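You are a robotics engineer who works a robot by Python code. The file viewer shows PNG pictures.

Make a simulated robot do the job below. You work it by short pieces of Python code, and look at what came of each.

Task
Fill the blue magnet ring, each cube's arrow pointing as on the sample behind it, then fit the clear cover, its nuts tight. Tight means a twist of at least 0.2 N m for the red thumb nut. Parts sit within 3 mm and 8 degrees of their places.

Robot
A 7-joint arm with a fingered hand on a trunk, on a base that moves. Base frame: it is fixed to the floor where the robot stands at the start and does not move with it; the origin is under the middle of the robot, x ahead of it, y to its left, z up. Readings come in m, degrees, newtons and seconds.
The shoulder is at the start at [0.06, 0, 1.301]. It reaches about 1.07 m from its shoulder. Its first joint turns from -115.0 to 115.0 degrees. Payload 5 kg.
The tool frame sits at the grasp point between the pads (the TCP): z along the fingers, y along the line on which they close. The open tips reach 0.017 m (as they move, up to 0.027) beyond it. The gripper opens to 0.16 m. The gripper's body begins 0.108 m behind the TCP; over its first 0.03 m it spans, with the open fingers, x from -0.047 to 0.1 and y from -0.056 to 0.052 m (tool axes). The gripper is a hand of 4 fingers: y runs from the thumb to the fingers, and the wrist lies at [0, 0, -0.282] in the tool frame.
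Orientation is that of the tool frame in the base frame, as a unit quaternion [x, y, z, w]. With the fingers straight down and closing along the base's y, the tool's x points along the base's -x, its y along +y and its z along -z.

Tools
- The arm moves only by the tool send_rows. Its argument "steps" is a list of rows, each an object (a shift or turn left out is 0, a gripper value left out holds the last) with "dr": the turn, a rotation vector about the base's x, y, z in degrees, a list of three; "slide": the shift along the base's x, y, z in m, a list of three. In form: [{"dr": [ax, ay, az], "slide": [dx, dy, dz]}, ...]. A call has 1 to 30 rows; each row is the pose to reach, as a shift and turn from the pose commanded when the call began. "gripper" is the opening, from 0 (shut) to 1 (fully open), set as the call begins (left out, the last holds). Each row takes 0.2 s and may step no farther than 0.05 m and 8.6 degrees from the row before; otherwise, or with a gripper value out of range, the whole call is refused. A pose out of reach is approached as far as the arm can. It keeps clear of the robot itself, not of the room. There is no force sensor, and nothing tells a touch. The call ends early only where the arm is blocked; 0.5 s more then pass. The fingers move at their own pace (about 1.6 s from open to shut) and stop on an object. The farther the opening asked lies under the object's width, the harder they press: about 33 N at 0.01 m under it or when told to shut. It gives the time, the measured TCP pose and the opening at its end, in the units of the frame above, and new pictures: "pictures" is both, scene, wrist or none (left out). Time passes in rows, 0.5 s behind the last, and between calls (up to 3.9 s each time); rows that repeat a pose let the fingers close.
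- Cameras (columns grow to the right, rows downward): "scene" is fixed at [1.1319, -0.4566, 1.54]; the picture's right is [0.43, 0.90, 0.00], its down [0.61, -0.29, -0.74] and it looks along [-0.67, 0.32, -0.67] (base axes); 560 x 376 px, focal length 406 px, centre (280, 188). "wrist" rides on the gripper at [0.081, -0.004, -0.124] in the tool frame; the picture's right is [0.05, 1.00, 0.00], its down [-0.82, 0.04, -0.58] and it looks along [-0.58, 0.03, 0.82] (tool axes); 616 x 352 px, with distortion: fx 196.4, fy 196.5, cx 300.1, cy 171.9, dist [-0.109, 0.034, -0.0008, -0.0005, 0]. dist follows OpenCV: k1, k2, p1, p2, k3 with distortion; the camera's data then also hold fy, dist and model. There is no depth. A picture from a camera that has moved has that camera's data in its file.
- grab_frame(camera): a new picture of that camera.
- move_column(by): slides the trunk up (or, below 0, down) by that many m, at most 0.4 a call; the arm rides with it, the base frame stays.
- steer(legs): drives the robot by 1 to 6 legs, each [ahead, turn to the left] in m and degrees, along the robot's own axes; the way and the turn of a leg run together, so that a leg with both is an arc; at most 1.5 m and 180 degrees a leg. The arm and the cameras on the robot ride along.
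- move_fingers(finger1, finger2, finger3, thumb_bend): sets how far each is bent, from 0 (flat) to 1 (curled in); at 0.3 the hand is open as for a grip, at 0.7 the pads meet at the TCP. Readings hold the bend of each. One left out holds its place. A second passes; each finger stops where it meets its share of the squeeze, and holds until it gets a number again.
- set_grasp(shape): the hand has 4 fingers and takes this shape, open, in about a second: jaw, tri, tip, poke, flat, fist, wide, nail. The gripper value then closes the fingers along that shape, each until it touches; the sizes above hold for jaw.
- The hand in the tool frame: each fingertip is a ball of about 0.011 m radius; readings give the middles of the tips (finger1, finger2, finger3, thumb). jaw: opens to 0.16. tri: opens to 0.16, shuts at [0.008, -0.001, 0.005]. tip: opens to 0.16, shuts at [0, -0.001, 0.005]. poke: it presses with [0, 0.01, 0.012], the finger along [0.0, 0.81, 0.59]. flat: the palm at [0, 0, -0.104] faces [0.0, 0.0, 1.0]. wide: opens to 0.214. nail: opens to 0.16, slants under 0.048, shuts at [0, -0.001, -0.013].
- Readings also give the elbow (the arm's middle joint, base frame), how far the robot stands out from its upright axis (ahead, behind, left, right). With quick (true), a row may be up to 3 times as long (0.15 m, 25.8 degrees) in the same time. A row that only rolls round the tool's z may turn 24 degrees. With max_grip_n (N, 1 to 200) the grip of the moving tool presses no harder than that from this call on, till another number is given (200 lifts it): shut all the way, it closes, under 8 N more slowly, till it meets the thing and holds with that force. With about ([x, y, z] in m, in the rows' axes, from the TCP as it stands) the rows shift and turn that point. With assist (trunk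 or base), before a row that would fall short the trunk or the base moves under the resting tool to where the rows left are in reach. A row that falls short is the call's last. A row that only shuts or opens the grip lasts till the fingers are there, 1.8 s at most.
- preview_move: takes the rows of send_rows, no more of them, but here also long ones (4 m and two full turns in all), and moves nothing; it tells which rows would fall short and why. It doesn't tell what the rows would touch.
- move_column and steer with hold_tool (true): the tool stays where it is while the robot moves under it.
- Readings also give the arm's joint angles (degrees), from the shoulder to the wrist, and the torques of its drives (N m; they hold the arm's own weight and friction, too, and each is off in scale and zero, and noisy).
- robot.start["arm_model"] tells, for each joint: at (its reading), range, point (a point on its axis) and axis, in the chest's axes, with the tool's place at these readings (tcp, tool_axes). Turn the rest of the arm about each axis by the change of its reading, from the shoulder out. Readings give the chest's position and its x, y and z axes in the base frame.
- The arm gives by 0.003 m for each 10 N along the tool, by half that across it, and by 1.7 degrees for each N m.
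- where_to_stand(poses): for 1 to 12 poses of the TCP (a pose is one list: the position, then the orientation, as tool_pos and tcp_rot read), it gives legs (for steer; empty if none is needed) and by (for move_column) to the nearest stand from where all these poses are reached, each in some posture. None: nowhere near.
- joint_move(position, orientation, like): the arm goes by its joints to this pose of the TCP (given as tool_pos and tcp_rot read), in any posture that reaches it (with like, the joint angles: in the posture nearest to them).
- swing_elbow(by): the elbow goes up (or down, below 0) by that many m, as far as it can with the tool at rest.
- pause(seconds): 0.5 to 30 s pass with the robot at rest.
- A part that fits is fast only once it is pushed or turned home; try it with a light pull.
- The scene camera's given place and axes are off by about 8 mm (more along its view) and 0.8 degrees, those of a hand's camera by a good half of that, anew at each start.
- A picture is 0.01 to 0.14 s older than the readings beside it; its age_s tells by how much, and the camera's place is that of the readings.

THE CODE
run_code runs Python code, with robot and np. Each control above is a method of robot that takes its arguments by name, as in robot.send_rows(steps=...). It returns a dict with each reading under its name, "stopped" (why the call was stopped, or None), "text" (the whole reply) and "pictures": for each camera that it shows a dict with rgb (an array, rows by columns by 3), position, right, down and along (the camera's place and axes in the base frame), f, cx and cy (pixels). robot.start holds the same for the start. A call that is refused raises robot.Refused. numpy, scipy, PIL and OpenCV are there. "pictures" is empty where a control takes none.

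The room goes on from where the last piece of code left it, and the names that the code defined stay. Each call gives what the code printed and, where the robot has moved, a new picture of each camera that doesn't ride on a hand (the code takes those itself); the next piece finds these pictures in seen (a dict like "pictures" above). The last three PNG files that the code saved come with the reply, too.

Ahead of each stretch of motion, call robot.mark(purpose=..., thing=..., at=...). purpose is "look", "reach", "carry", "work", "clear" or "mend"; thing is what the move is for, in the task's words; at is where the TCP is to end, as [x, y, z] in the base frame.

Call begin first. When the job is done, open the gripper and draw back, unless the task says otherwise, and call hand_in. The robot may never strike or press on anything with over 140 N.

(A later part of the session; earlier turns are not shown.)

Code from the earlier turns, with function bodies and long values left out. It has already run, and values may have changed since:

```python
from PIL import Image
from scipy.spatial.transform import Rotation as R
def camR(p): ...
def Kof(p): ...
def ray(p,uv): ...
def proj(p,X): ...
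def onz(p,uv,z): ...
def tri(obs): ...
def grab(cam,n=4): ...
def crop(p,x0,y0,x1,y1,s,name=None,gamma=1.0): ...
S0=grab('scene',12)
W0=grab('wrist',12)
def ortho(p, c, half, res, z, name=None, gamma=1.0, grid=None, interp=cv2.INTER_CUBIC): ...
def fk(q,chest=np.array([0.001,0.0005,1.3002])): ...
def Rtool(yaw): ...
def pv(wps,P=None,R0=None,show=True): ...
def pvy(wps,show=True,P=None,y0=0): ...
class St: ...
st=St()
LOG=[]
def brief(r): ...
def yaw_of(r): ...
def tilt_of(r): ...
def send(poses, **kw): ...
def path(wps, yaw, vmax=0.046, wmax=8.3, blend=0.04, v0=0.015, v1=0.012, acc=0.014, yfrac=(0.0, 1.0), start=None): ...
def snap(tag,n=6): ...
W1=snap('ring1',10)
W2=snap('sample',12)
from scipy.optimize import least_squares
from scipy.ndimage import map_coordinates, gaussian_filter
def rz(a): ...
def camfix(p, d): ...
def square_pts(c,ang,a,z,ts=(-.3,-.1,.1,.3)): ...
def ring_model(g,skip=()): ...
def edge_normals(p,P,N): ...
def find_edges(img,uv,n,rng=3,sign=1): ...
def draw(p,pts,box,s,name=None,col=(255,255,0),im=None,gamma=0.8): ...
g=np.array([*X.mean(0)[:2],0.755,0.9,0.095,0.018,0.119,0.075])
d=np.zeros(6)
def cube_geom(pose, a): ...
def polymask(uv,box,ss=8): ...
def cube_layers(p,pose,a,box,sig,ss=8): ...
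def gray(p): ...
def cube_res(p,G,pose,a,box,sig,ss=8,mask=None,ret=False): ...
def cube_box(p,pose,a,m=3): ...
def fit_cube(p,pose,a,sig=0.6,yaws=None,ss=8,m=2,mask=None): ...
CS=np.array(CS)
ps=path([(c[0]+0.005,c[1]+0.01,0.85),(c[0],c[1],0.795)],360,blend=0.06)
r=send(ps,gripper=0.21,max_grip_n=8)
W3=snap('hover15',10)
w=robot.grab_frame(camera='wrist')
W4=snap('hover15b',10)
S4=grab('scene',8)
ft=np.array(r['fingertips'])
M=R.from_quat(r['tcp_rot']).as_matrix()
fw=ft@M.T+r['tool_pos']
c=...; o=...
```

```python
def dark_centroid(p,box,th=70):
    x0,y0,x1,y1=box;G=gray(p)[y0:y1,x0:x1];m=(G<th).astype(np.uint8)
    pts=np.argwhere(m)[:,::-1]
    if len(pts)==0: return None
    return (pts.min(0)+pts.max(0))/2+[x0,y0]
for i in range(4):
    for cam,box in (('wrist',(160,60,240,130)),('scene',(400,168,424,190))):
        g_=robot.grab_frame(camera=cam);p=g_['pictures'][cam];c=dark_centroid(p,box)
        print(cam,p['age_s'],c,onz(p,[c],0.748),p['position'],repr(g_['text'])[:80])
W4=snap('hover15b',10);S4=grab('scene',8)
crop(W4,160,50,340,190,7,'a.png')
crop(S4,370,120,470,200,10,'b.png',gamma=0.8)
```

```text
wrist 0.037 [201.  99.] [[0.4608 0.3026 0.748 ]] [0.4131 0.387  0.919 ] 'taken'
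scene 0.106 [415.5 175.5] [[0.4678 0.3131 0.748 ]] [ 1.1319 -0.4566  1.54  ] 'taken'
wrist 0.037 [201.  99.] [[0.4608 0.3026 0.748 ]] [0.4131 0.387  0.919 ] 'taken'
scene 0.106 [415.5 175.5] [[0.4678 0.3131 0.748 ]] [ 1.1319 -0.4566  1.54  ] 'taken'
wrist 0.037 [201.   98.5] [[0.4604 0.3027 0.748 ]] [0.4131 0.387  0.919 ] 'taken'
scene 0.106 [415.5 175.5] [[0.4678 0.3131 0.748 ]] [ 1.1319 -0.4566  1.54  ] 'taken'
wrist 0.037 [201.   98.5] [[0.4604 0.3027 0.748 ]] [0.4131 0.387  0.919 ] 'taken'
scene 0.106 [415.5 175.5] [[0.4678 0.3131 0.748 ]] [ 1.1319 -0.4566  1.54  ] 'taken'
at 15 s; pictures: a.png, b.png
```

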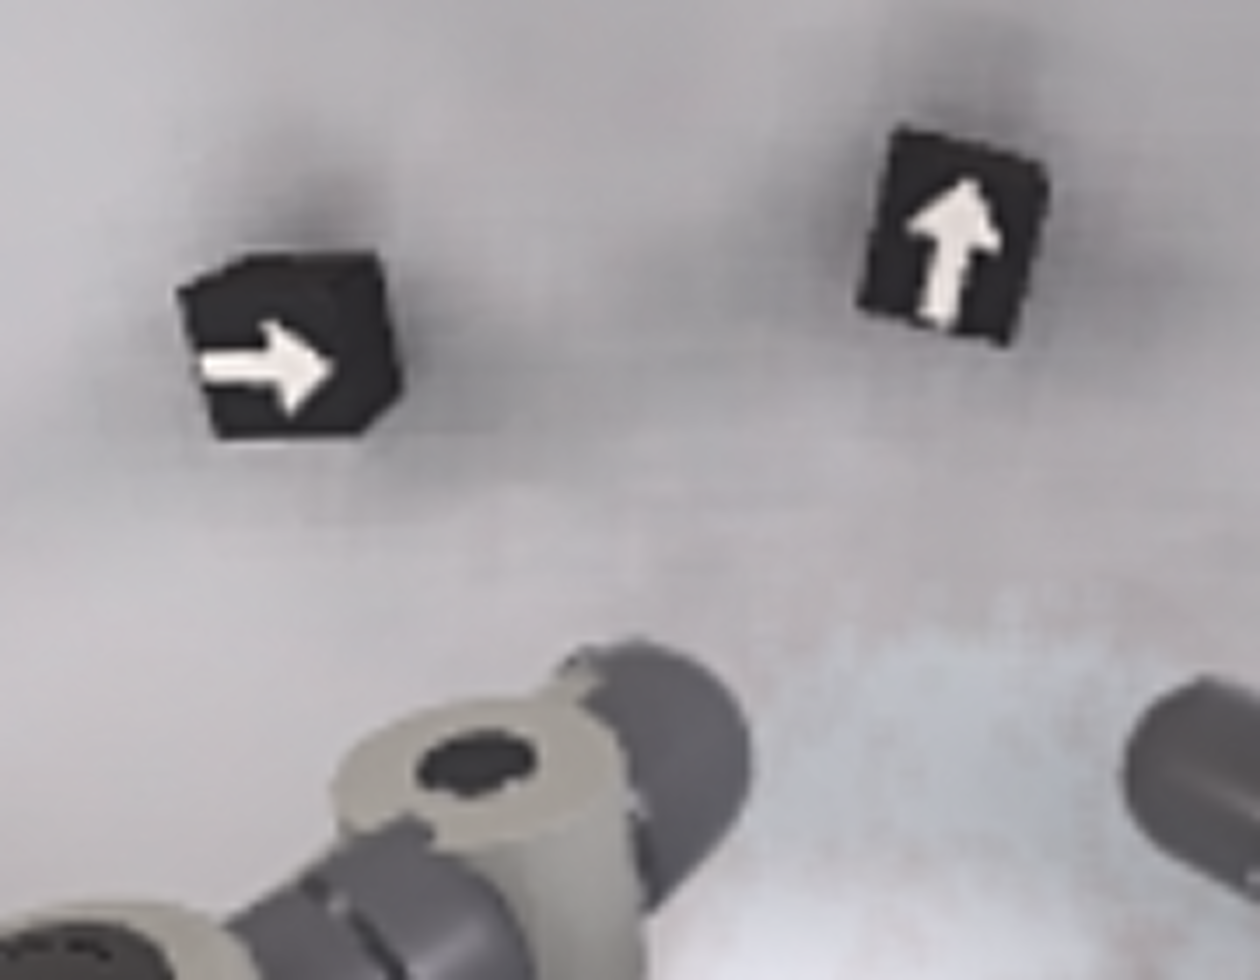

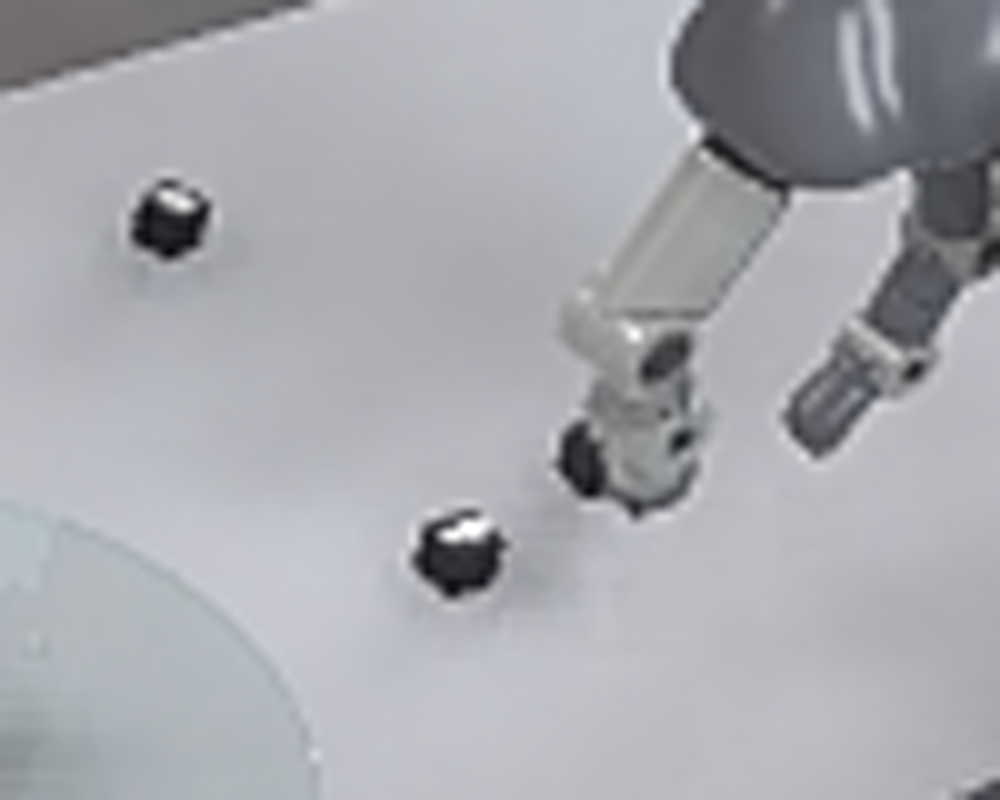

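```python
def toolcam(p):
    # camera data expressed in the tool frame (nominal)
    q=dict(p);M=R.from_quat(W2['read']['tcp_rot']).as_matrix()
    return q
# nominal mount from all logged pictures
Ms=[];ts=[]
for p in LOG:
    M=R.from_quat(p['read']['tcp_rot']).as_matrix();Ms.append(M.T@camR(p));ts.append(M.T@(p['position']-p['read']['tool_pos']))
MR=R.from_matrix(np.array(Ms)).mean().as_matrix();MT=np.mean(ts,0);print(MR,MT,np.array(ts))
def intool(p):
    q=dict(p);q['position']=MT;q['right'],q['down'],q['along']=MR.T;return q
def ball_outline(q,c,rad,n=48):
    v=np.array(c)-q['position'];D=np.linalg.norm(v);v/=D
    a=np.cross(q['down'],v);a/=np.linalg.norm(a);b=np.cross(v,a);t=np.linspace(0,2*np.pi,n,endpoint=False)
    return q['position']+v*(D-rad*rad/D)+rad*np.sqrt(1-rad*rad/D/D)*(np.cos(t)[:,None]*a+np.sin(t)[:,None]*b)
ims=[]
for p,tips in ((W2,[(0,-0.0925,0.004),(0,0.090,0.006)]),(W4,[(0,-0.030,0.004),(0,0.028,0.0055)])):
    row=[]
    for t in tips:
        q=intool(p);u,v=np.round(proj(q,t)[0]).astype(int)
        row.append(draw(p,proj(q,ball_outline(q,t,0.011)),(u-32,v-32,u+32,v+24),10))
        print(u-32,v-32)
    ims.append(np.hstack(row))
Image.fromarray(np.vstack(ims)).save('a.png')
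```

```text
[[ 0.0508 -0.8162 -0.5756]
 [ 0.9987  0.0406  0.0305]
 [-0.0016 -0.5764  0.8172]] [ 0.0815 -0.005  -0.1245] [[ 0.0803 -0.0032 -0.1238]
 [ 0.0826 -0.0041 -0.1235]
 [ 0.0816 -0.0059 -0.125 ]
 [ 0.0816 -0.0059 -0.125 ]
 [ 0.0816 -0.0059 -0.125 ]]
152 126
378 134
230 129
304 131
at 15 s; pictures: a.png
```

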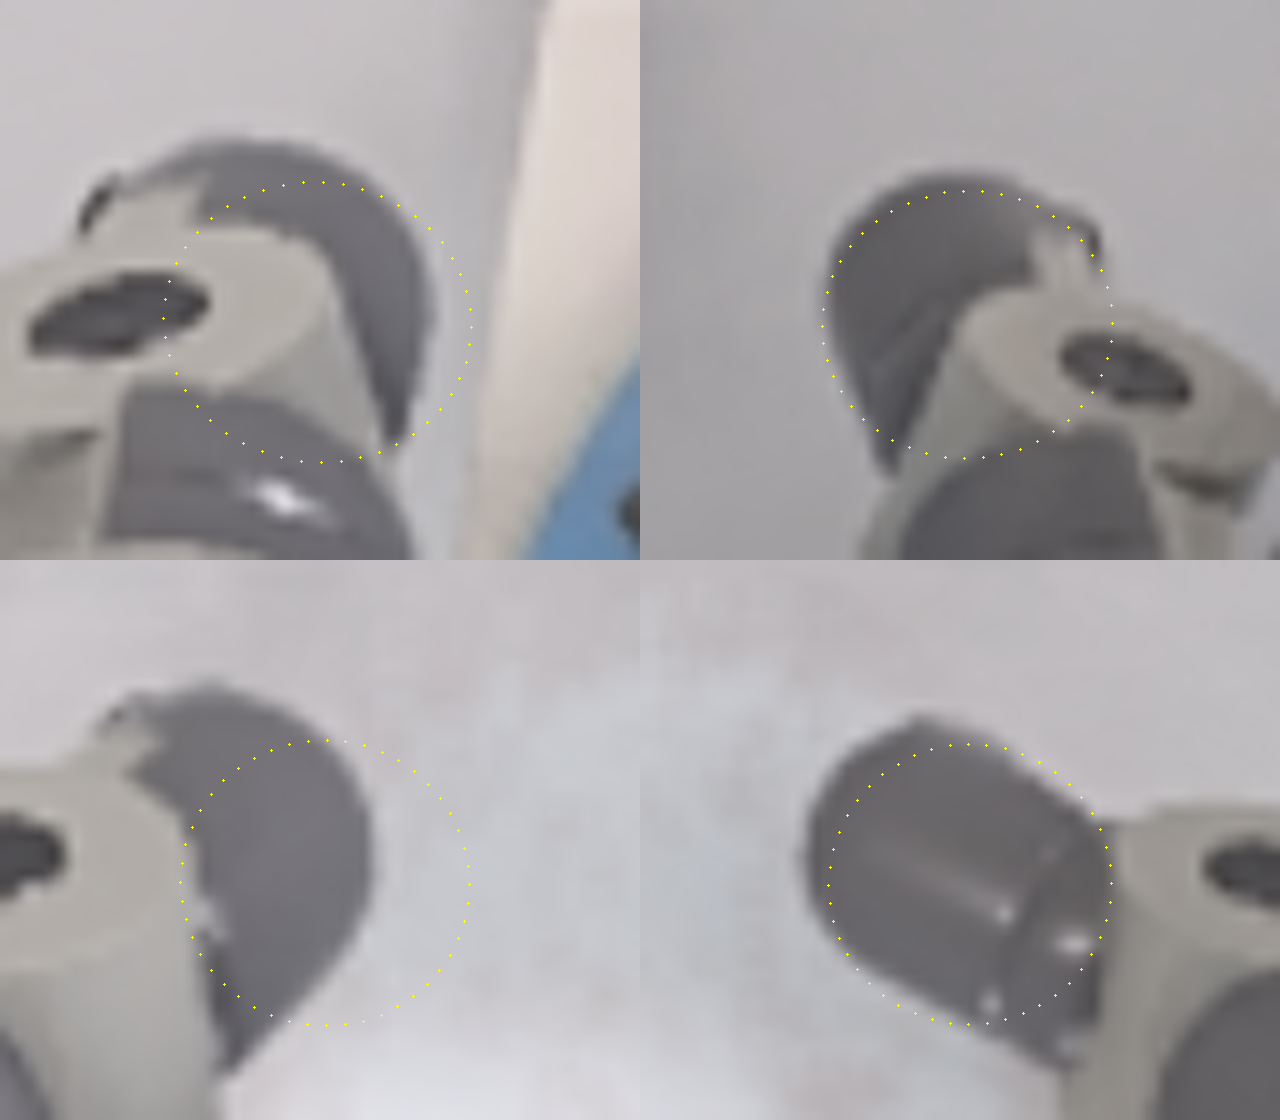

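```python
def cmdcam(p):
    P,y=p['cmd'];M=Rtool(y).as_matrix()
    return M.T@(p['position']-P),M.T@camR(p)
for p in (W1,W2,W3):
    t,M=cmdcam(p);print(t,R.from_matrix(M@MR.T).as_rotvec(degrees=True), np.array(p['read']['tool_pos'])-p['cmd'][0],R.from_matrix(Rtool(p['cmd'][1]).as_matrix().T@R.from_quat(p['read']['tcp_rot']).as_matrix()).as_rotvec(degrees=True))
q1=camfix(W1,d)
for a,b in (((772,352),(792,605)),((437,463),(273,592)),((481,218),(524,948))):
    pass
S_top=[(200+772/10-.5,160+357/10-.5),(200+437/10-.5,160+466/10-.5),(200+481/10-.5,160+220/10-.5)]
W_top=[(190+273/5-.5,594/5-.5),(190+795/5-.5,607/5-.5),(190+524/5-.5,946/5-.5)]
for a,b in zip(S_top,W_top):
    X,e=tri([(S0,a),(q1,b)]);print(X,e,np.linalg.norm(X[:2]-g[:2]),np.degrees(np.arctan2(*(X[:2]-g[:2])[::-1])))
for z in (0.775,0.78,0.785,0.79):
    X=onz(q1,W_top,z);print(z,X.mean(0),np.linalg.norm(X-X.mean(0),axis=1))
```

```text
[ 0.0814 -0.0035 -0.1234] [ 0.252  -0.0634 -0.1449] [ 0.0009  0.0006 -0.0003] [ 0.2292 -0.1146 -0.1146]
[ 0.0831 -0.0037 -0.1214] [ 0.1985 -0.1245  0.0974] [-0.0002 -0.0003 -0.0019] [ 0.2292 -0.1146  0.1146]
[ 0.0819 -0.0055 -0.124 ] [ 0.1173 -0.243   0.2451] [ 0.0002 -0.0002 -0.0007] [ 0.1146 -0.2292  0.2292]
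[ 0.4025 -0.1155  0.7853] [array([ 0.9, -0.2]), array([2.6, 0.7])] 0.05593864608168112 59.16064792060537
[ 0.4037 -0.2142  0.7843] [array([0.8, 0.5]), array([1.5, 2.1])] 0.05882747873491655 -59.53359280704273
[ 0.3101 -0.1649  0.7778] [array([0.5, 0.5]), array([0.6, 1.5])] 0.06378531875049212 -178.78116542137033
0.775 [ 0.3705 -0.1631  0.775 ] [0.0602 0.0608 0.0604]
0.78 [ 0.3732 -0.1631  0.78  ] [0.0586 0.0592 0.0588]
0.785 [ 0.3758 -0.163   0.785 ] [0.057  0.0576 0.0572]
0.79 [ 0.3785 -0.163   0.79  ] [0.0554 0.056  0.0556]
at 15 s; pictures: none, as the robot has not moved
```

```python
def onx(q,uv,x):
    v=ray(q,uv);t=(x-q['position'][0])/v[:,0];return q['position']+v*t[:,None]
q=intool(W4)
print(onx(q,[(366+2,162.3+2),(412+2,203.5+2)],0.0125),onx(q,[(227.5+2,158.5+2),(163+2,194+2)],0.0145))
def hand_spheres(w):
    h=w/2;S=[]
    def seg(a,b,r0,r1,n=6):
        for t in np.linspace(0,1,n): S.append((*(np.array(a)*(1-t)+np.array(b)*t),r0*(1-t)+r1*t))
    seg((0,h+.011,.0055),(0,h+.034,-.012),.011,.012);seg((0,h+.034,-.012),(0,h+.050,-.045),.0145,.016)
    seg((0,-h-.013,.004),(0,-h-.030,-.014),.013,.014);seg((0,-h-.030,-.014),(0,-h-.058,-.042),.017,.019)
    for x in (-.03,.03): seg((x,.122,-.012),(x,.085,-.055),.012,.015)
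    return np.array(S)
def hand_world(P,yaw,w):
    S=hand_spheres(w);return S[:,:3]@Rtool(yaw).as_matrix().T+P,S[:,3]
def d_cyl(C,c,rad,ztop):
    dr=np.linalg.norm(C[:,:2]-c[:2],axis=1)-rad;dz=C[:,2]-ztop
    return np.where((dr>0)&(dz>0),np.hypot(dr,dz),np.maximum(dr,dz))
def d_box(C,c,yaw,a,ztop):
    l=np.abs((C[:,:2]-c[:2])@rz(yaw))-a/2;dz=C[:,2]-ztop
    v=np.c_[l,dz];return np.linalg.norm(np.maximum(v,0),axis=1)+np.minimum(v.max(1),0)
RG=g.copy()
def pocket(k): return RG[:2]+rz(RG[3]+22.5*k)@[RG[4],0]
def studs(): return [RG[:2]+rz(RG[3]+t)@[0.0585,0] for t in (60,180,300)]
def place_clear(k,yaw,w=0.026):
    C,rad=hand_world(np.r_[pocket(k),RG[2]+0.018],yaw,w)
    s=min((d_cyl(C,c,0.004,RG[2]+0.027)-rad).min() for c in studs())
    nb={j%16:(d_box(C,pocket(j),RG[3]+45*j,0.0175,RG[2]+0.009)-rad).min() for j in (k-2,k-1,k+1,k+2)}
    return s,nb
for k in range(16):
    out=''
    for j in range(4):
        y=(45*k+90*j)%360;y=y+360 if y<40 else y
        s,nb=place_clear(k,y+RG[3])
        out+=' | %3d: s%3.0f n-%3.0f n+%3.0f'%(y,s*1e3,nb[(k-1)%16]*1e3,nb[(k+1)%16]*1e3)
    print('%2d'%k,out)
```

```text
[[ 0.0125  0.0448 -0.0143]
 [ 0.0125  0.0591 -0.0531]] [[ 0.0145 -0.0462 -0.02  ]
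 [ 0.0145 -0.069  -0.055 ]]
 0  | 360: s 46 n- -7 n+ -5 |  90: s 28 n- 19 n+ 19 | 180: s 46 n- -5 n+ -7 | 270: s 33 n- 18 n+ 18
 1  |  45: s 14 n- -2 n+ -5 | 135: s  3 n-  8 n+ 18 | 225: s 13 n-  0 n+ -7 | 315: s 29 n-  7 n+ 19
 2  |  90: s  1 n-  7 n+  0 | 180: s -6 n-  0 n+  7 | 270: s -2 n-  8 n+ -2 | 360: s 23 n- -2 n+  8
 3  | 135: s  6 n- 18 n+  8 | 225: s 17 n- -5 n+ -2 | 315: s  4 n- 19 n+  7 |  45: s 16 n- -7 n+  0
 4  | 180: s  9 n- 19 n+ 19 | 270: s 30 n- -5 n+ -7 | 360: s  9 n- 18 n+ 18 |  90: s 27 n- -7 n+ -5
 5  | 225: s 14 n-  8 n+ 18 | 315: s 34 n-  0 n+ -7 |  45: s 11 n-  7 n+ 19 | 135: s 23 n- -2 n+ -5
 6  | 270: s  8 n-  0 n+  7 | 360: s  3 n-  8 n+ -2 |  90: s 24 n- -2 n+  8 | 180: s  4 n-  7 n+  0
 7  | 315: s 33 n- -5 n+ -2 |  45: s-11 n- 19 n+  7 | 135: s 36 n- -7 n+  0 | 225: s-11 n- 18 n+  8
 8  | 360: s 29 n- -5 n+ -7 |  90: s-16 n- 18 n+ 18 | 180: s 29 n- -7 n+ -5 | 270: s-15 n- 19 n+ 19
 9  |  45: s 36 n-  0 n+ -7 | 135: s-11 n-  7 n+ 19 | 225: s 33 n- -2 n+ -5 | 315: s-11 n-  8 n+ 18
10  |  90: s 24 n-  8 n+ -2 | 180: s  3 n- -2 n+  8 | 270: s  8 n-  7 n+  0 | 360: s  4 n-  0 n+  7
11  | 135: s 11 n- 19 n+  7 | 225: s 34 n- -7 n+  0 | 315: s 14 n- 18 n+  8 |  45: s 23 n- -5 n+ -2
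12  | 180: s  9 n- 18 n+ 18 | 270: s 30 n- -7 n+ -5 | 360: s  9 n- 19 n+ 19 |  90: s 27 n- -5 n+ -7
13  | 225: s  4 n-  7 n+ 19 | 315: s 17 n- -2 n+ -5 |  45: s  6 n-  8 n+ 18 | 135: s 16 n-  0 n+ -7
14  | 270: s -2 n- -2 n+  8 | 360: s -6 n-  7 n+  0 |  90: s  1 n-  0 n+  7 | 180: s 23 n-  8 n+ -2
15  | 315: s 13 n- -7 n+  0 |  45: s  3 n- 18 n+  8 | 135: s 14 n- -5 n+ -2 | 225: s 29 n- 19 n+  7
at 15 s; pictures: none, as the robot has not moved
```

```python
CUBE=0.018
c14=np.array([0.4452,0.3845,0.748,168.6])
robot.mark(purpose='reach',thing='magnet cube',at=[0.4452,0.3845,0.76])
ps=path([(c14[0],c14[1],0.79),(c14[0],c14[1],0.767)],348.6,blend=0.03,yfrac=(0,0.7),acc=0.008,v1=0.006)
r=send(ps,gripper=0.22,max_grip_n=15);brief(r);print(r['fingertips'],r['bend'])
grab('wrist',6)
W5=snap('at14',10);S5=grab('scene',8)
crop(W5,0,0,616,352,2.5,'a.png')
crop(W5,230,100,370,210,8,'b.png',gamma=0.7)
crop(S5,370,120,470,200,10,'c.png',gamma=0.8)
```

```text
t 16.7 pos [0.4444, 0.3848, 0.7654] yaw 348.75 tilt [-0.1   0.13] w 0.0356 q [-11.9, 67.4, 43.0, 99.3, -79.9, 50.2, -0.7] stopped None
[[0.0305, 0.1238, -0.015], [-0.0003, 0.0275, 0.0062], [-0.0294, 0.1238, -0.0147], [0.0, -0.0302, 0.0036]] [0.02, 0.61, 0.02, 0.61]
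at 17 s; pictures: scene, a.png, b.png, c.png
```

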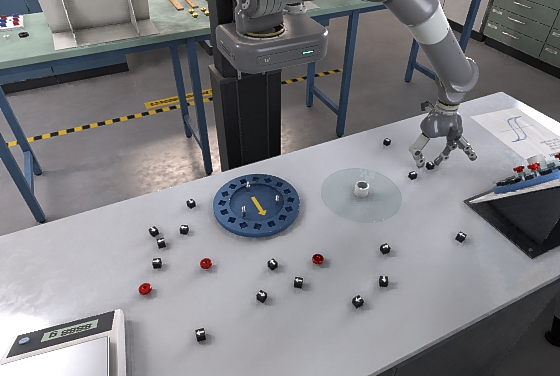

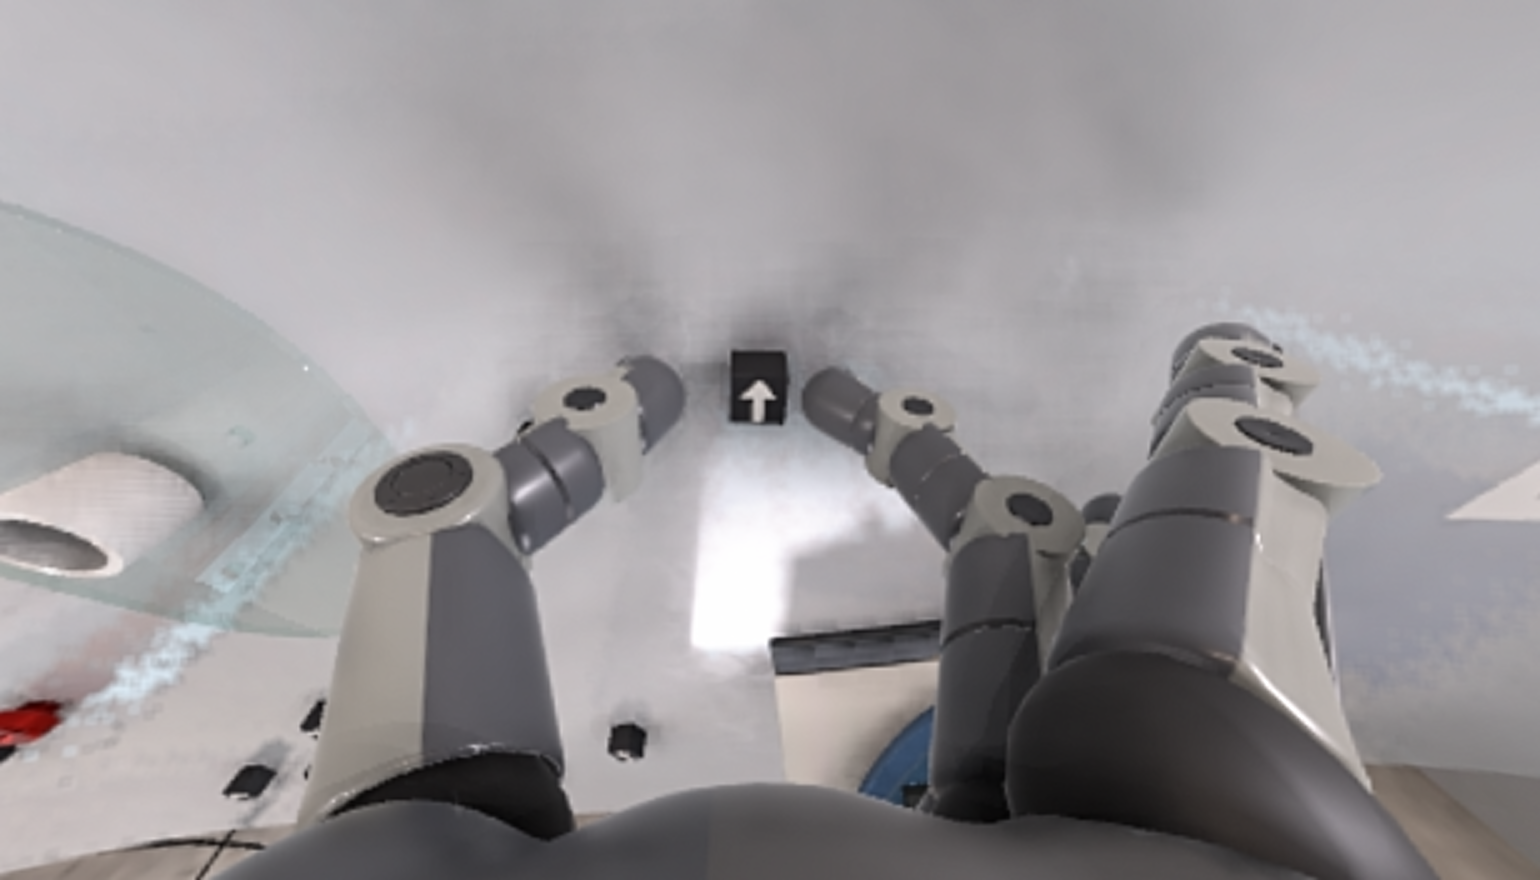

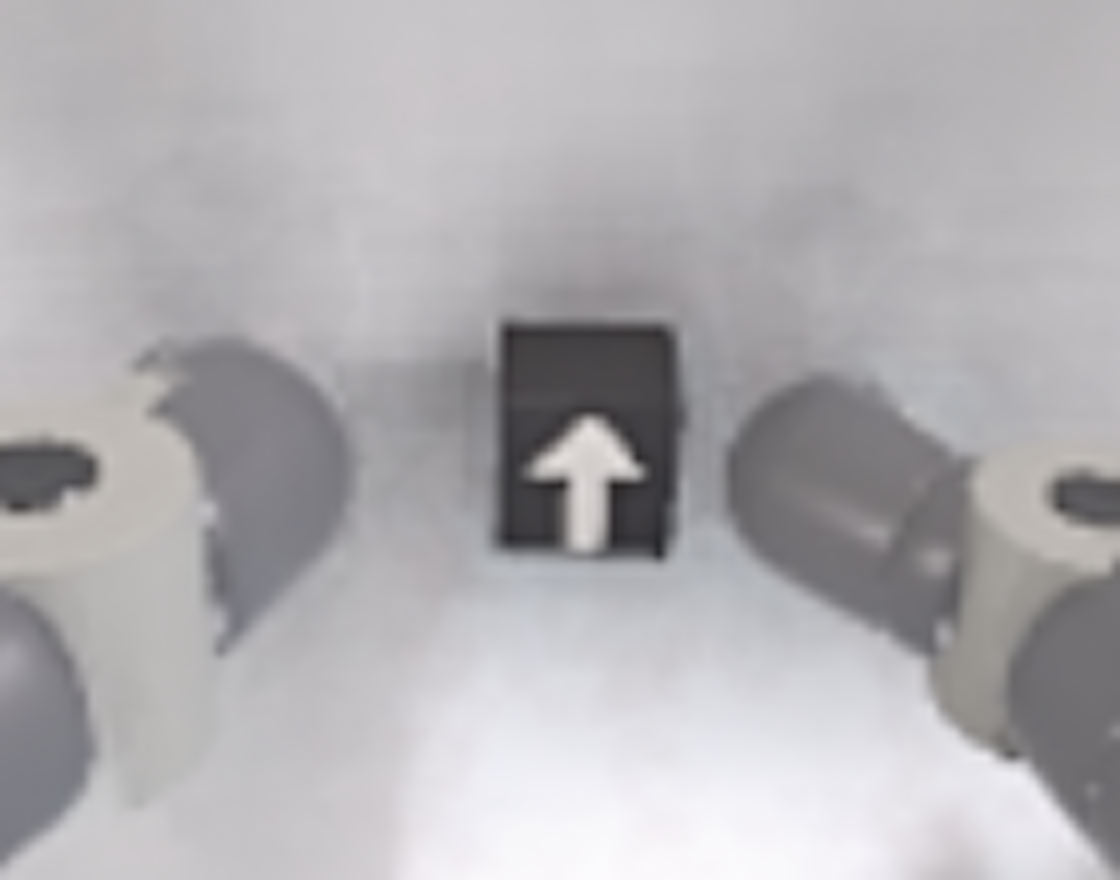

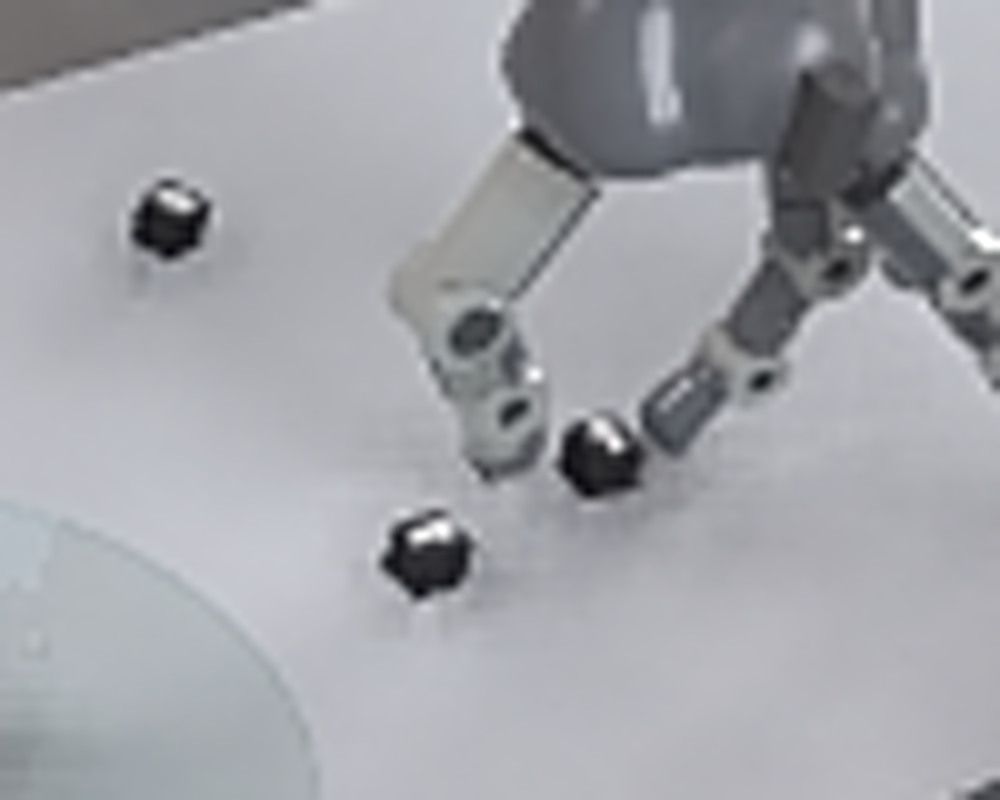

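```python
print(cmdcam(W5)[0],R.from_matrix(cmdcam(W5)[1]@MR.T).as_rotvec(degrees=True))
MT=np.array([0.081,-0.004,-0.124])
def fit_ball(p,c0,rad,ang,th=None):
    # ball centre (tool frame, nominal mount, x held) from the part of its outline in the angle range
    q=intool(p);G=gray(p);c=np.array(c0,float)
    for it in range(5):
        O=proj(q,ball_outline(q,c,rad,120));cc=proj(q,c)[0];n=O-cc;n/=np.linalg.norm(n,axis=1,keepdims=True)
        a=np.degrees(np.arctan2(-n[:,1],n[:,0]));sel=((a-ang[0])%360)<=(ang[1]-ang[0])
        e,w=find_edges(G,O[sel],n[sel],5 if it<2 else 2,1)
        def f(x):
            O2=proj(q,ball_outline(q,[c[0],x[0],x[1]],x[2],120))[sel];return np.sum((O2-e)*n[sel],1)[w>5]
        o=least_squares(f,[c[1],c[2],rad],x_scale=1e-3,loss='soft_l1',f_scale=.3);c[1:]=o.x[:2];rad=o.x[2] if it>1 else rad
    return c,rad,np.std(o.fun)
print('open thumb',fit_ball(W2,(0,-0.0925,0.004),0.013,(0,90)),'finger',fit_ball(W2,(0,0.09,0.006),0.011,(90,190)))
print('open thumb',fit_ball(W1,(0,-0.0925,0.004),0.013,(0,90)),'finger',fit_ball(W1,(0,0.09,0.006),0.011,(90,190)))
print('now thumb',fit_ball(W5,(0,-0.032,0.004),0.013,(-40,90)),'finger',fit_ball(W5,(0,0.027,0.006),0.011,(110,235)))
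print(W1['read']['fingertips'],W2['read']['fingertips'])
for z in (0.744,0.748,0.752,0.756):
  for a in (0.017,0.018,0.019):
    c=onz(W5,[(303,154.5)],z)[0]
    o,box=fit_cube(W5,[*c,169],a,0.7,m=3) ; o,box=fit_cube(W5,o[0][1],a,0.7,m=3);print(z,a,o[0])
```

```text
[ 0.0807 -0.0054 -0.1241] [-0.1015  0.108   0.0391]
open thumb (array([ 0.    , -0.0978,  0.0062]), np.float64(0.013020688364637456), np.float64(0.19746461187318784)) finger (array([0.    , 0.0918, 0.011 ]), np.float64(0.009850103771061462), np.float64(0.18991893492462608))
open thumb (array([ 0.    , -0.0977,  0.0065]), np.float64(0.0128632226890163), np.float64(0.2041178726358146)) finger (array([0.    , 0.0918, 0.0114]), np.float64(0.009645390530306067), np.float64(0.22401031528876597))
now thumb (array([ 0.    , -0.0337,  0.0063]), np.float64(0.013162459661606334), np.float64(0.3371146632789352)) finger (array([0.    , 0.0268, 0.0098]), np.float64(0.010367008960610841), np.float64(0.1373043821336442))
[[0.0303, 0.1225, -0.0124], [-0.0009, 0.0898, 0.006], [-0.0301, 0.122, -0.0122], [-0.0001, -0.0925, 0.004]] [[0.0303, 0.1225, -0.0124], [-0.0009, 0.0898, 0.006], [-0.0301, 0.122, -0.0122], [-0.0001, -0.0925, 0.004]]
0.744 0.017 (np.float64(17.870668654688977), array([  0.4492,   0.3854,   0.744 , 169.6809]))
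0.744 0.018 (np.float64(13.32712365774317), array([  0.4491,   0.3854,   0.744 , 169.4086]))
0.744 0.019 (np.float64(14.793591031504217), array([  0.449 ,   0.3854,   0.744 , 169.4761]))
0.748 0.017 (np.float64(15.123219060957485), array([  0.4469,   0.3857,   0.748 , 169.6956]))
0.748 0.018 (np.float64(13.570037688608402), array([  0.4468,   0.3856,   0.748 , 169.2651]))
0.748 0.019 (np.float64(17.337900875015574), array([  0.4466,   0.3857,   0.748 , 169.4107]))
0.752 0.017 (np.float64(13.380663984493577), array([  0.4446,   0.3859,   0.752 , 169.3425]))
0.752 0.018 (np.float64(15.048774893284488), array([  0.4445,   0.3859,   0.752 , 169.5122]))
0.752 0.019 (np.float64(21.26383714309554), array([  0.4442,   0.3859,   0.752 , 169.3147]))
0.756 0.017 (np.float64(13.602372634578426), array([  0.4422,   0.3862,   0.756 , 169.2749]))
0.756 0.018 (np.float64(17.602725395288914), array([  0.4421,   0.3862,   0.756 , 169.1484]))
0.756 0.019 (np.float64(24.085655951814868), array([  0.4418,   0.3862,   0.756 , 168.8098]))
at 17 s; pictures: none, as the robot has not moved
```

```python
# cube observations
OBS=[]
def add_cube_obs(name,p,i,mask=None,sig=0.7):
    pose=CS[i].copy()
    H,W=p['rgb'].shape[:2];u=proj(p,pose[:3])[0]
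    if not(8<u[0]<W-8 and 8<u[1]<H-8): return
    o,box=fit_cube(p,pose,0.0178,sig,m=4);o,box=fit_cube(p,o[0][1],0.0178,sig,m=2)
    OBS.append((name,i,proj(p,o[0][1][:3])[0],o[0][0]))
    return u,OBS[-1]
PICS={'W0':W0,'W1':W1,'W2':W2,'W4':W4,'W5':W5,'S0':S0}
for i in range(16): OBS.append(('S0',i,proj(S0,CS[i][:3])[0],0))
for nm,ids in {'W0':[0,1,2,3,4,5,6,7,8,13,14,15],'W1':[3],'W2':[9,10,15],'W4':[9,10,11,14],'W5':[12,14,10]}.items():
    for i in ids:
        x=add_cube_obs(nm,PICS[nm],i)
        if x: print(nm,i,np.round(x[0],1),np.round(x[1][2],1),round(x[1][3],1))
# cover rim
def rim_obs(p,c,rad,z,rng,ok=None):
    t=np.radians(np.arange(0,360,4.));N=np.c_[np.cos(t),np.sin(t),0*t];P=np.c_[c+N[:,:2]*rad,np.full(len(t),z)]
    uv,n=edge_normals(p,P,N);I=p['rgb'][...,0]-p['rgb'][...,1]
    e,w=find_edges(gaussian_filter(p['rgb'][...,0]*1.5-p['rgb'][...,1]*.5,0.5),uv,n,rng,1);return e,w,uv
cc=np.array([0.4655,0.1145]);ims=[]
RIM={}
for nm,box in {'W1':(0,0,150,150),'W2':(0,0,150,150),'W4':(0,0,200,200),'W5':(0,60,200,260),'S0':(310,140,410,240)}.items():
    e,w,uv=rim_obs(PICS[nm],cc,0.115,0.742,6 if nm!='S0' else 2);s=(w>3)&(w<45)&(e[:,0]>box[0])&(e[:,0]<box[2])&(e[:,1]>box[1])&(e[:,1]<box[3])
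    if nm=='W5': s&=~((e[:,0]>125)&(e[:,1]>165))
    RIM[nm]=e[s];ims.append(draw(PICS[nm],e[s],box,400/(box[2]-box[0])))
Image.fromarray(np.hstack([i[:400,:400] for i in ims])).save('a.png')
```

```text
W0 0 [349.6 177.3] [349.2 177.2] 10.3
W0 1 [303.3 193. ] [302.9 193.2] 20.5
W0 2 [328.4 201.1] [327.8 201.1] 9.5
W0 3 [305.2 205. ] [304.9 205.2] 17.2
W0 4 [296.1 218.6] [295.7 218.9] 9.9
W0 5 [304.3 258.2] [304. 258.] 8.7
W0 6 [365.6 243.8] [364.9 243.2] 12.4
W0 7 [368.8 255.1] [368.2 254.6] 9.9
W0 8 [345.5 254.7] [344.9 254. ] 7.6
W0 13 [579.7 185. ] [581.9 182.3] 8.9
W0 14 [543.8 221.4] [544.5 219.3] 19.4
W0 15 [534.  230.7] [534.5 228.7] 12.4
W1 3 [518.1 130.7] [520.6 126.1] 39.8
W2 9 [ 48.2 135.8] [ 43.9 136. ] 10.1
W2 10 [ 45.9 169.3] [ 41.9 169.7] 10.3
W2 15 [209.8  37.1] [208.6  34.3] 9.0
W4 9 [ 77.1 229.3] [ 72.8 231.4] 11.0
W4 10 [ 70.3 256.2] [ 65.9 258.3] 9.6
W4 11 [ 22.1 263.2] [ 16.4 266. ] 11.7
W4 14 [295.3  85.6] [295.8  82.8] 11.2
W5 12 [251.6 295.1] [250.5 296.4] 9.7
W5 14 [301.5 154.9] [302.7 154.1] 12.3
W5 10 [131.7 304.3] [129.3 304.8] 11.4
at 17 s; pictures: a.png
```

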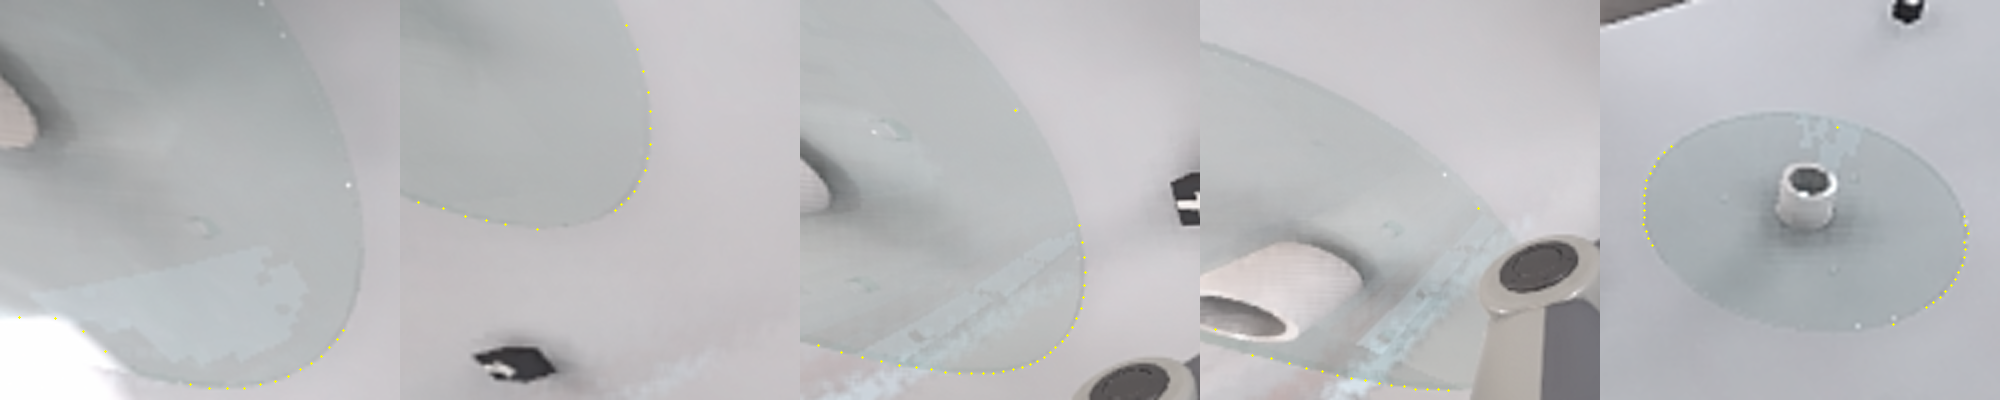

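```python
BX={'W1':(0,0,150,150),'W2':(0,0,150,150),'W4':(0,0,200,200),'W5':(0,60,200,260),'S0':(310,140,410,240)}
ims=[]
for nm,box in BX.items():
    p=PICS[nm];c=np.array([0.4575,0.1225]);rad=0.1155
    for it in range(4):
        e,w,uv=rim_obs(p,c,rad,0.742,(7 if it<2 else 2) if nm!='S0' else 2);s=(w>2.5)&(w<35)&(e[:,0]>box[0])&(e[:,0]<box[2])&(e[:,1]>box[1])&(e[:,1]<box[3])
        if nm=='W5': s&=~((e[:,0]>125)&(e[:,1]>165))
        if nm=='W1': s&=~((e[:,0]<45)&(e[:,1]>100))
        X=onz(p,e[s],0.742)
        o=least_squares(lambda x:np.linalg.norm(X[:,:2]-x[:2],axis=1)-(x[2] if nm=='S0' else 0.1155),[*c,rad],loss='cauchy',f_scale=0.001);c=o.x[:2]
    print(nm,o.x,s.sum());RIM[nm]=e[s][np.abs(o.fun)<0.002];ims.append(draw(p,RIM[nm],box,400/(box[2]-box[0])))
Image.fromarray(np.hstack([i[:400,:400] for i in ims])).save('a.png')
# ring pocket centres in W1 and S0
def pocket_centres(g): return np.array([np.r_[g[:2]+rz(g[3]+22.5*k)@[g[4],0],g[2]] for k in range(16)])
RO={'W1':proj(camfix(W1,d),pocket_centres(g))}
gs=g.copy();gs[:2]=onz(S0,[(256.6,203.2)],0.755)[0,:2];ds=np.zeros(6)
for it in range(5):
    P,N,T=ring_model(gs);uv,n=edge_normals(camfix(S0,ds),P,N);e,w=find_edges(S0['rgb'][...,2],uv,n,1.5,1);ok=(w>8)&(T<16)
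    def f(x):
        gg=gs.copy();gg[[0,1,3,4,5]]=x;return np.sum((proj(S0,ring_model(gg)[0])-e)*n,1)[ok]
    o=least_squares(f,gs[[0,1,3,4,5]],loss='soft_l1',f_scale=.3,x_scale=[1e-3,1e-3,.5,1e-3,1e-3]);gs[[0,1,3,4,5]]=o.x
print(gs,ok.sum(),np.std(o.fun));RO['S0']=proj(S0,pocket_centres(gs))
WN=['W0','W1','W2','W4','W5']
pads=[((0,-0.0977+0.013,0.0063),(0,-0.0801,0.004)),((0,0.0918-0.0098,0.011),(0,0.0801,0.006)),((0,-0.0205,0.0063),(0,-0.0183,0.004)),((0,0.0164,0.0098),(0,0.0173,0.006))]
qt=intool(W5);padpx=[proj(qt,a)[0] for a,b in pads]
def unpack(x):
    return dict(dw=x[:6],ds=x[6:12],dp=x[12:42].reshape(5,6),zc=x[42],C=x[43:75].reshape(16,2),ring=x[75:80],cov=x[80:84])
def res(x,show=False):
    u=unpack(x);cams={'S0':camfix(S0,u['ds'])}
    for i,nm in enumerate(WN): cams[nm]=camfix(camfix(PICS[nm],u['dp'][i]),u['dw'])
    r=[u['dw']/[.45,.45,.45,.003,.003,.005],u['ds']/[.8,.8,.8,.008,.008,.012],(u['dp']/[.1,.1,.1,.0006,.0006,.0006]).ravel()]
    for nm,i,uv,q in OBS:
        if q>30: continue
        e=proj(cams[nm],np.r_[u['C'][i],u['zc']])[0]-uv;r.append(e/(0.25 if nm=='S0' else 0.4))
        if show and np.abs(e).max()>0.6: print(nm,i,e)
    gg=[*u['ring']]
    for nm in RO: r.append((proj(cams[nm],pocket_centres(np.array(gg)))-RO[nm]).ravel()/0.4)
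    for nm,e in RIM.items():
        X=onz(cams[nm],e,u['cov'][2]);r.append((np.linalg.norm(X[:,:2]-u['cov'][:2],axis=1)-u['cov'][3])/(0.002 if nm!='S0' else 0.003))
    r.append([(u['cov'][2]-(u['zc']-0.0088+0.002))/0.001])
    qq=camfix(qt,u['dw'])
    for (a,b),uv in zip(pads,padpx): r.append((proj(qq,b)[0]-uv)/[0.8,1.5])
    if show: print('pads',np.array(r[-4:]))
    return np.concatenate(r)
x0=np.r_[np.zeros(42),0.748,CS[:,:2].ravel(),g[:5],0.4575,0.1225,0.742,0.1155]
sc=np.r_[np.tile([.3,.3,.3,.002,.002,.002],7),np.full(33,.002),.002,.002,.002,.3,.002,np.full(4,.002)]
o=least_squares(res,x0,x_scale=sc,loss='soft_l1');u=unpack(o.x);res(o.x,True)
sd=unpack(np.sqrt(np.diag(np.linalg.inv(o.jac.T@o.jac))))
for k in u:
    if k!='C': print(k,u[k],'\n  sd',sd[k] if k!='dp' else '')
print(u['C']);print(o.cost,len(o.fun))
```

```text
W1 [0.4601 0.1301 0.1155] 32
W2 [0.4555 0.1202 0.1155] 26
W4 [0.4567 0.1208 0.1155] 33
W5 [0.457  0.1217 0.1155] 13
S0 [0.4563 0.1237 0.1163] 90
[ 0.3692 -0.1661  0.755   0.8227  0.095   0.0183  0.121   0.0768] 256 0.2586966157252968
W5 10 [0.2516 0.9909]
pads [[-0.4624 -0.5648]
 [ 0.2018  0.1268]
 [-0.5554 -0.7548]
 [-0.3692 -0.2238]]
dw [-0.3567  0.1369  0.1838  0.0014  0.0011  0.0035] 
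  sd [0.1207 0.082  0.0968 0.0004 0.0007 0.0008]
ds [ 0.3118  0.1857 -0.1698 -0.0015  0.0072 -0.0005] 
  sd [0.1531 0.142  0.0777 0.003  0.0032 0.0019]
dp [[-0.0192  0.0025  0.0736  0.0001  0.0002  0.0002]
 [-0.035   0.0317  0.0236  0.0004  0.0004  0.    ]
 [-0.0003 -0.0584 -0.0432 -0.0002  0.0001 -0.0002]
 [ 0.0064  0.0373  0.0171  0.0002  0.0001  0.0002]
 [ 0.0035  0.0417 -0.069   0.0002 -0.0004  0.0001]] 
  sd 
zc 0.7495752566134307 
  sd 0.0011230526921127747
ring [ 0.3717 -0.1646  0.7549  1.0141  0.0952] 
  sd [0.0009 0.0006 0.0014 0.1302 0.0004]
cov [0.4582 0.1252 0.7428 0.1166] 
  sd [0.0006 0.0006 0.0011 0.0003]
[[ 0.2975 -0.3308]
 [ 0.3575 -0.4474]
 [ 0.3842 -0.3748]
 [ 0.4033 -0.4392]
 [ 0.4629 -0.4631]
 [ 0.6845 -0.4238]
 [ 0.5846 -0.2138]
 [ 0.6571 -0.1819]
 [ 0.6548 -0.2725]
 [ 0.661   0.0599]
 [ 0.7388 -0.0024]
 [ 0.7585 -0.086 ]
 [ 0.7127  0.2596]
 [ 0.2875  0.3435]
 [ 0.4485  0.3875]
 [ 0.4995  0.3963]]
14.38585204513848 375
at 17 s; pictures: a.png
```

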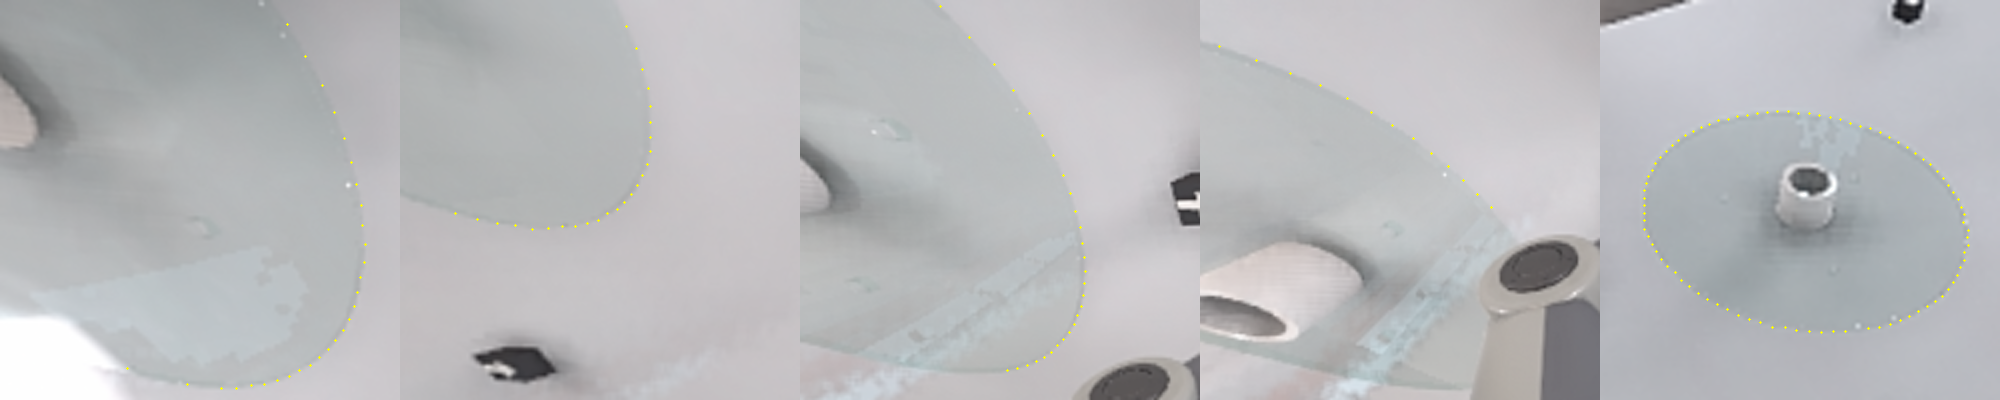

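```python
DW=u['dw'].copy();DS=u['ds'].copy();ZC=u['zc'];RG[:5]=u['ring'];RG[5:]*=RG[4]/g[4]
CS[:,:2]=u['C'];CS[:,2]=ZC;COV=u['cov'].copy()
def wc(p): return camfix(p,DW)
def sc_(p): return camfix(p,DS)
def toolpose(p):
    M=camR(p)@MR.T;P=p['position']-M@MT
    y=np.degrees(np.arctan2(-M[1,0],-M[0,0]));y+=360*np.round((p['cmd'][1]-y)/360)
    return P,y,M
for a in (0.0165,0.017,0.0175,0.018):
    for p in (W4,W5):
        o,box=fit_cube(wc(p),[*CS[14][:3],169],a,0.7,m=3);o,box=fit_cube(wc(p),o[0][1],a,0.7,m=3);print(a,o[0])
CUBE=0.0172
c=o[0][1];P,y,M=toolpose(W5);print(P,y,W5['cmd'])
tgt=np.array([c[0],c[1],0.7595])+M@np.array([0,0.0005,0])
cmdP=tgt+(st.P-P);cy=c[3]+180+(st.yaw-y);print(cmdP,cy)
r=send([((st.P+cmdP)/2+[0,0,0.001],cy),(cmdP,cy)]);brief(r)
W6=snap('at14b',6);print(toolpose(W6)[:2],r['fingertips'])
r=send([(cmdP,cy)],gripper=0.0,max_grip_n=10);brief(r);print(r['fingertips'],r['bend'])
grab('wrist',4)
W7=snap('grip14',8);print(toolpose(W7)[:2])
a_=crop(W6,240,110,360,200,8,gamma=0.7);b_=crop(W7,240,110,360,200,8,gamma=0.7)
Image.fromarray(np.vstack([a_,b_])).save('a.png')
```

```text
0.0165 (np.float64(15.803696124128178), array([  0.4482,   0.3871,   0.7496, 168.3639]))
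0.0165 (np.float64(15.65024463945417), array([  0.449 ,   0.3872,   0.7496, 169.5038]))
0.017 (np.float64(12.728213331419205), array([  0.4483,   0.3871,   0.7496, 168.4905]))
0.017 (np.float64(13.807195865235949), array([  0.4489,   0.3872,   0.7496, 169.2163]))
0.0175 (np.float64(10.702887496647115), array([  0.4483,   0.3871,   0.7496, 168.5283]))
0.0175 (np.float64(12.758753720549652), array([  0.4489,   0.3872,   0.7496, 169.2518]))
0.018 (np.float64(10.291582611560331), array([  0.4483,   0.3871,   0.7496, 168.4433]))
0.018 (np.float64(14.506071089789822), array([  0.4488,   0.3871,   0.7496, 169.1836]))
[0.445  0.3833 0.767 ] 348.5598428291663 (array([0.4452, 0.3845, 0.767 ]), 348.6)
[0.4491 0.3888 0.7595] 349.2237901894222
t 17.3 pos [0.4481, 0.3885, 0.757] yaw 349.09 tilt [-0.22  0.14] w 0.0359 q [-12.4, 68.5, 42.7, 97.8, -79.8, 50.3, -1.8] stopped None
(array([0.4487, 0.3868, 0.7587]), np.float64(349.06060201261346)) [[0.0305, 0.1238, -0.015], [-0.0003, 0.0275, 0.0062], [-0.0294, 0.1238, -0.0147], [0.0, -0.0302, 0.0036]]
t 18.4 pos [0.4482, 0.3887, 0.7574] yaw 349.09 tilt [-0.1   0.13] w 0.0139 q [-12.4, 68.4, 42.7, 97.9, -79.9, 50.2, -1.7] stopped None
[[0.0305, 0.1238, -0.015], [0.0009, 0.0166, 0.0075], [-0.0294, 0.1238, -0.0147], [-0.0001, -0.022, 0.0041]] [0.02, 0.67, 0.02, 0.66]
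(array([0.4487, 0.387 , 0.7591]), np.float64(349.0663665710169))
at 18 s; pictures: scene, a.png
```

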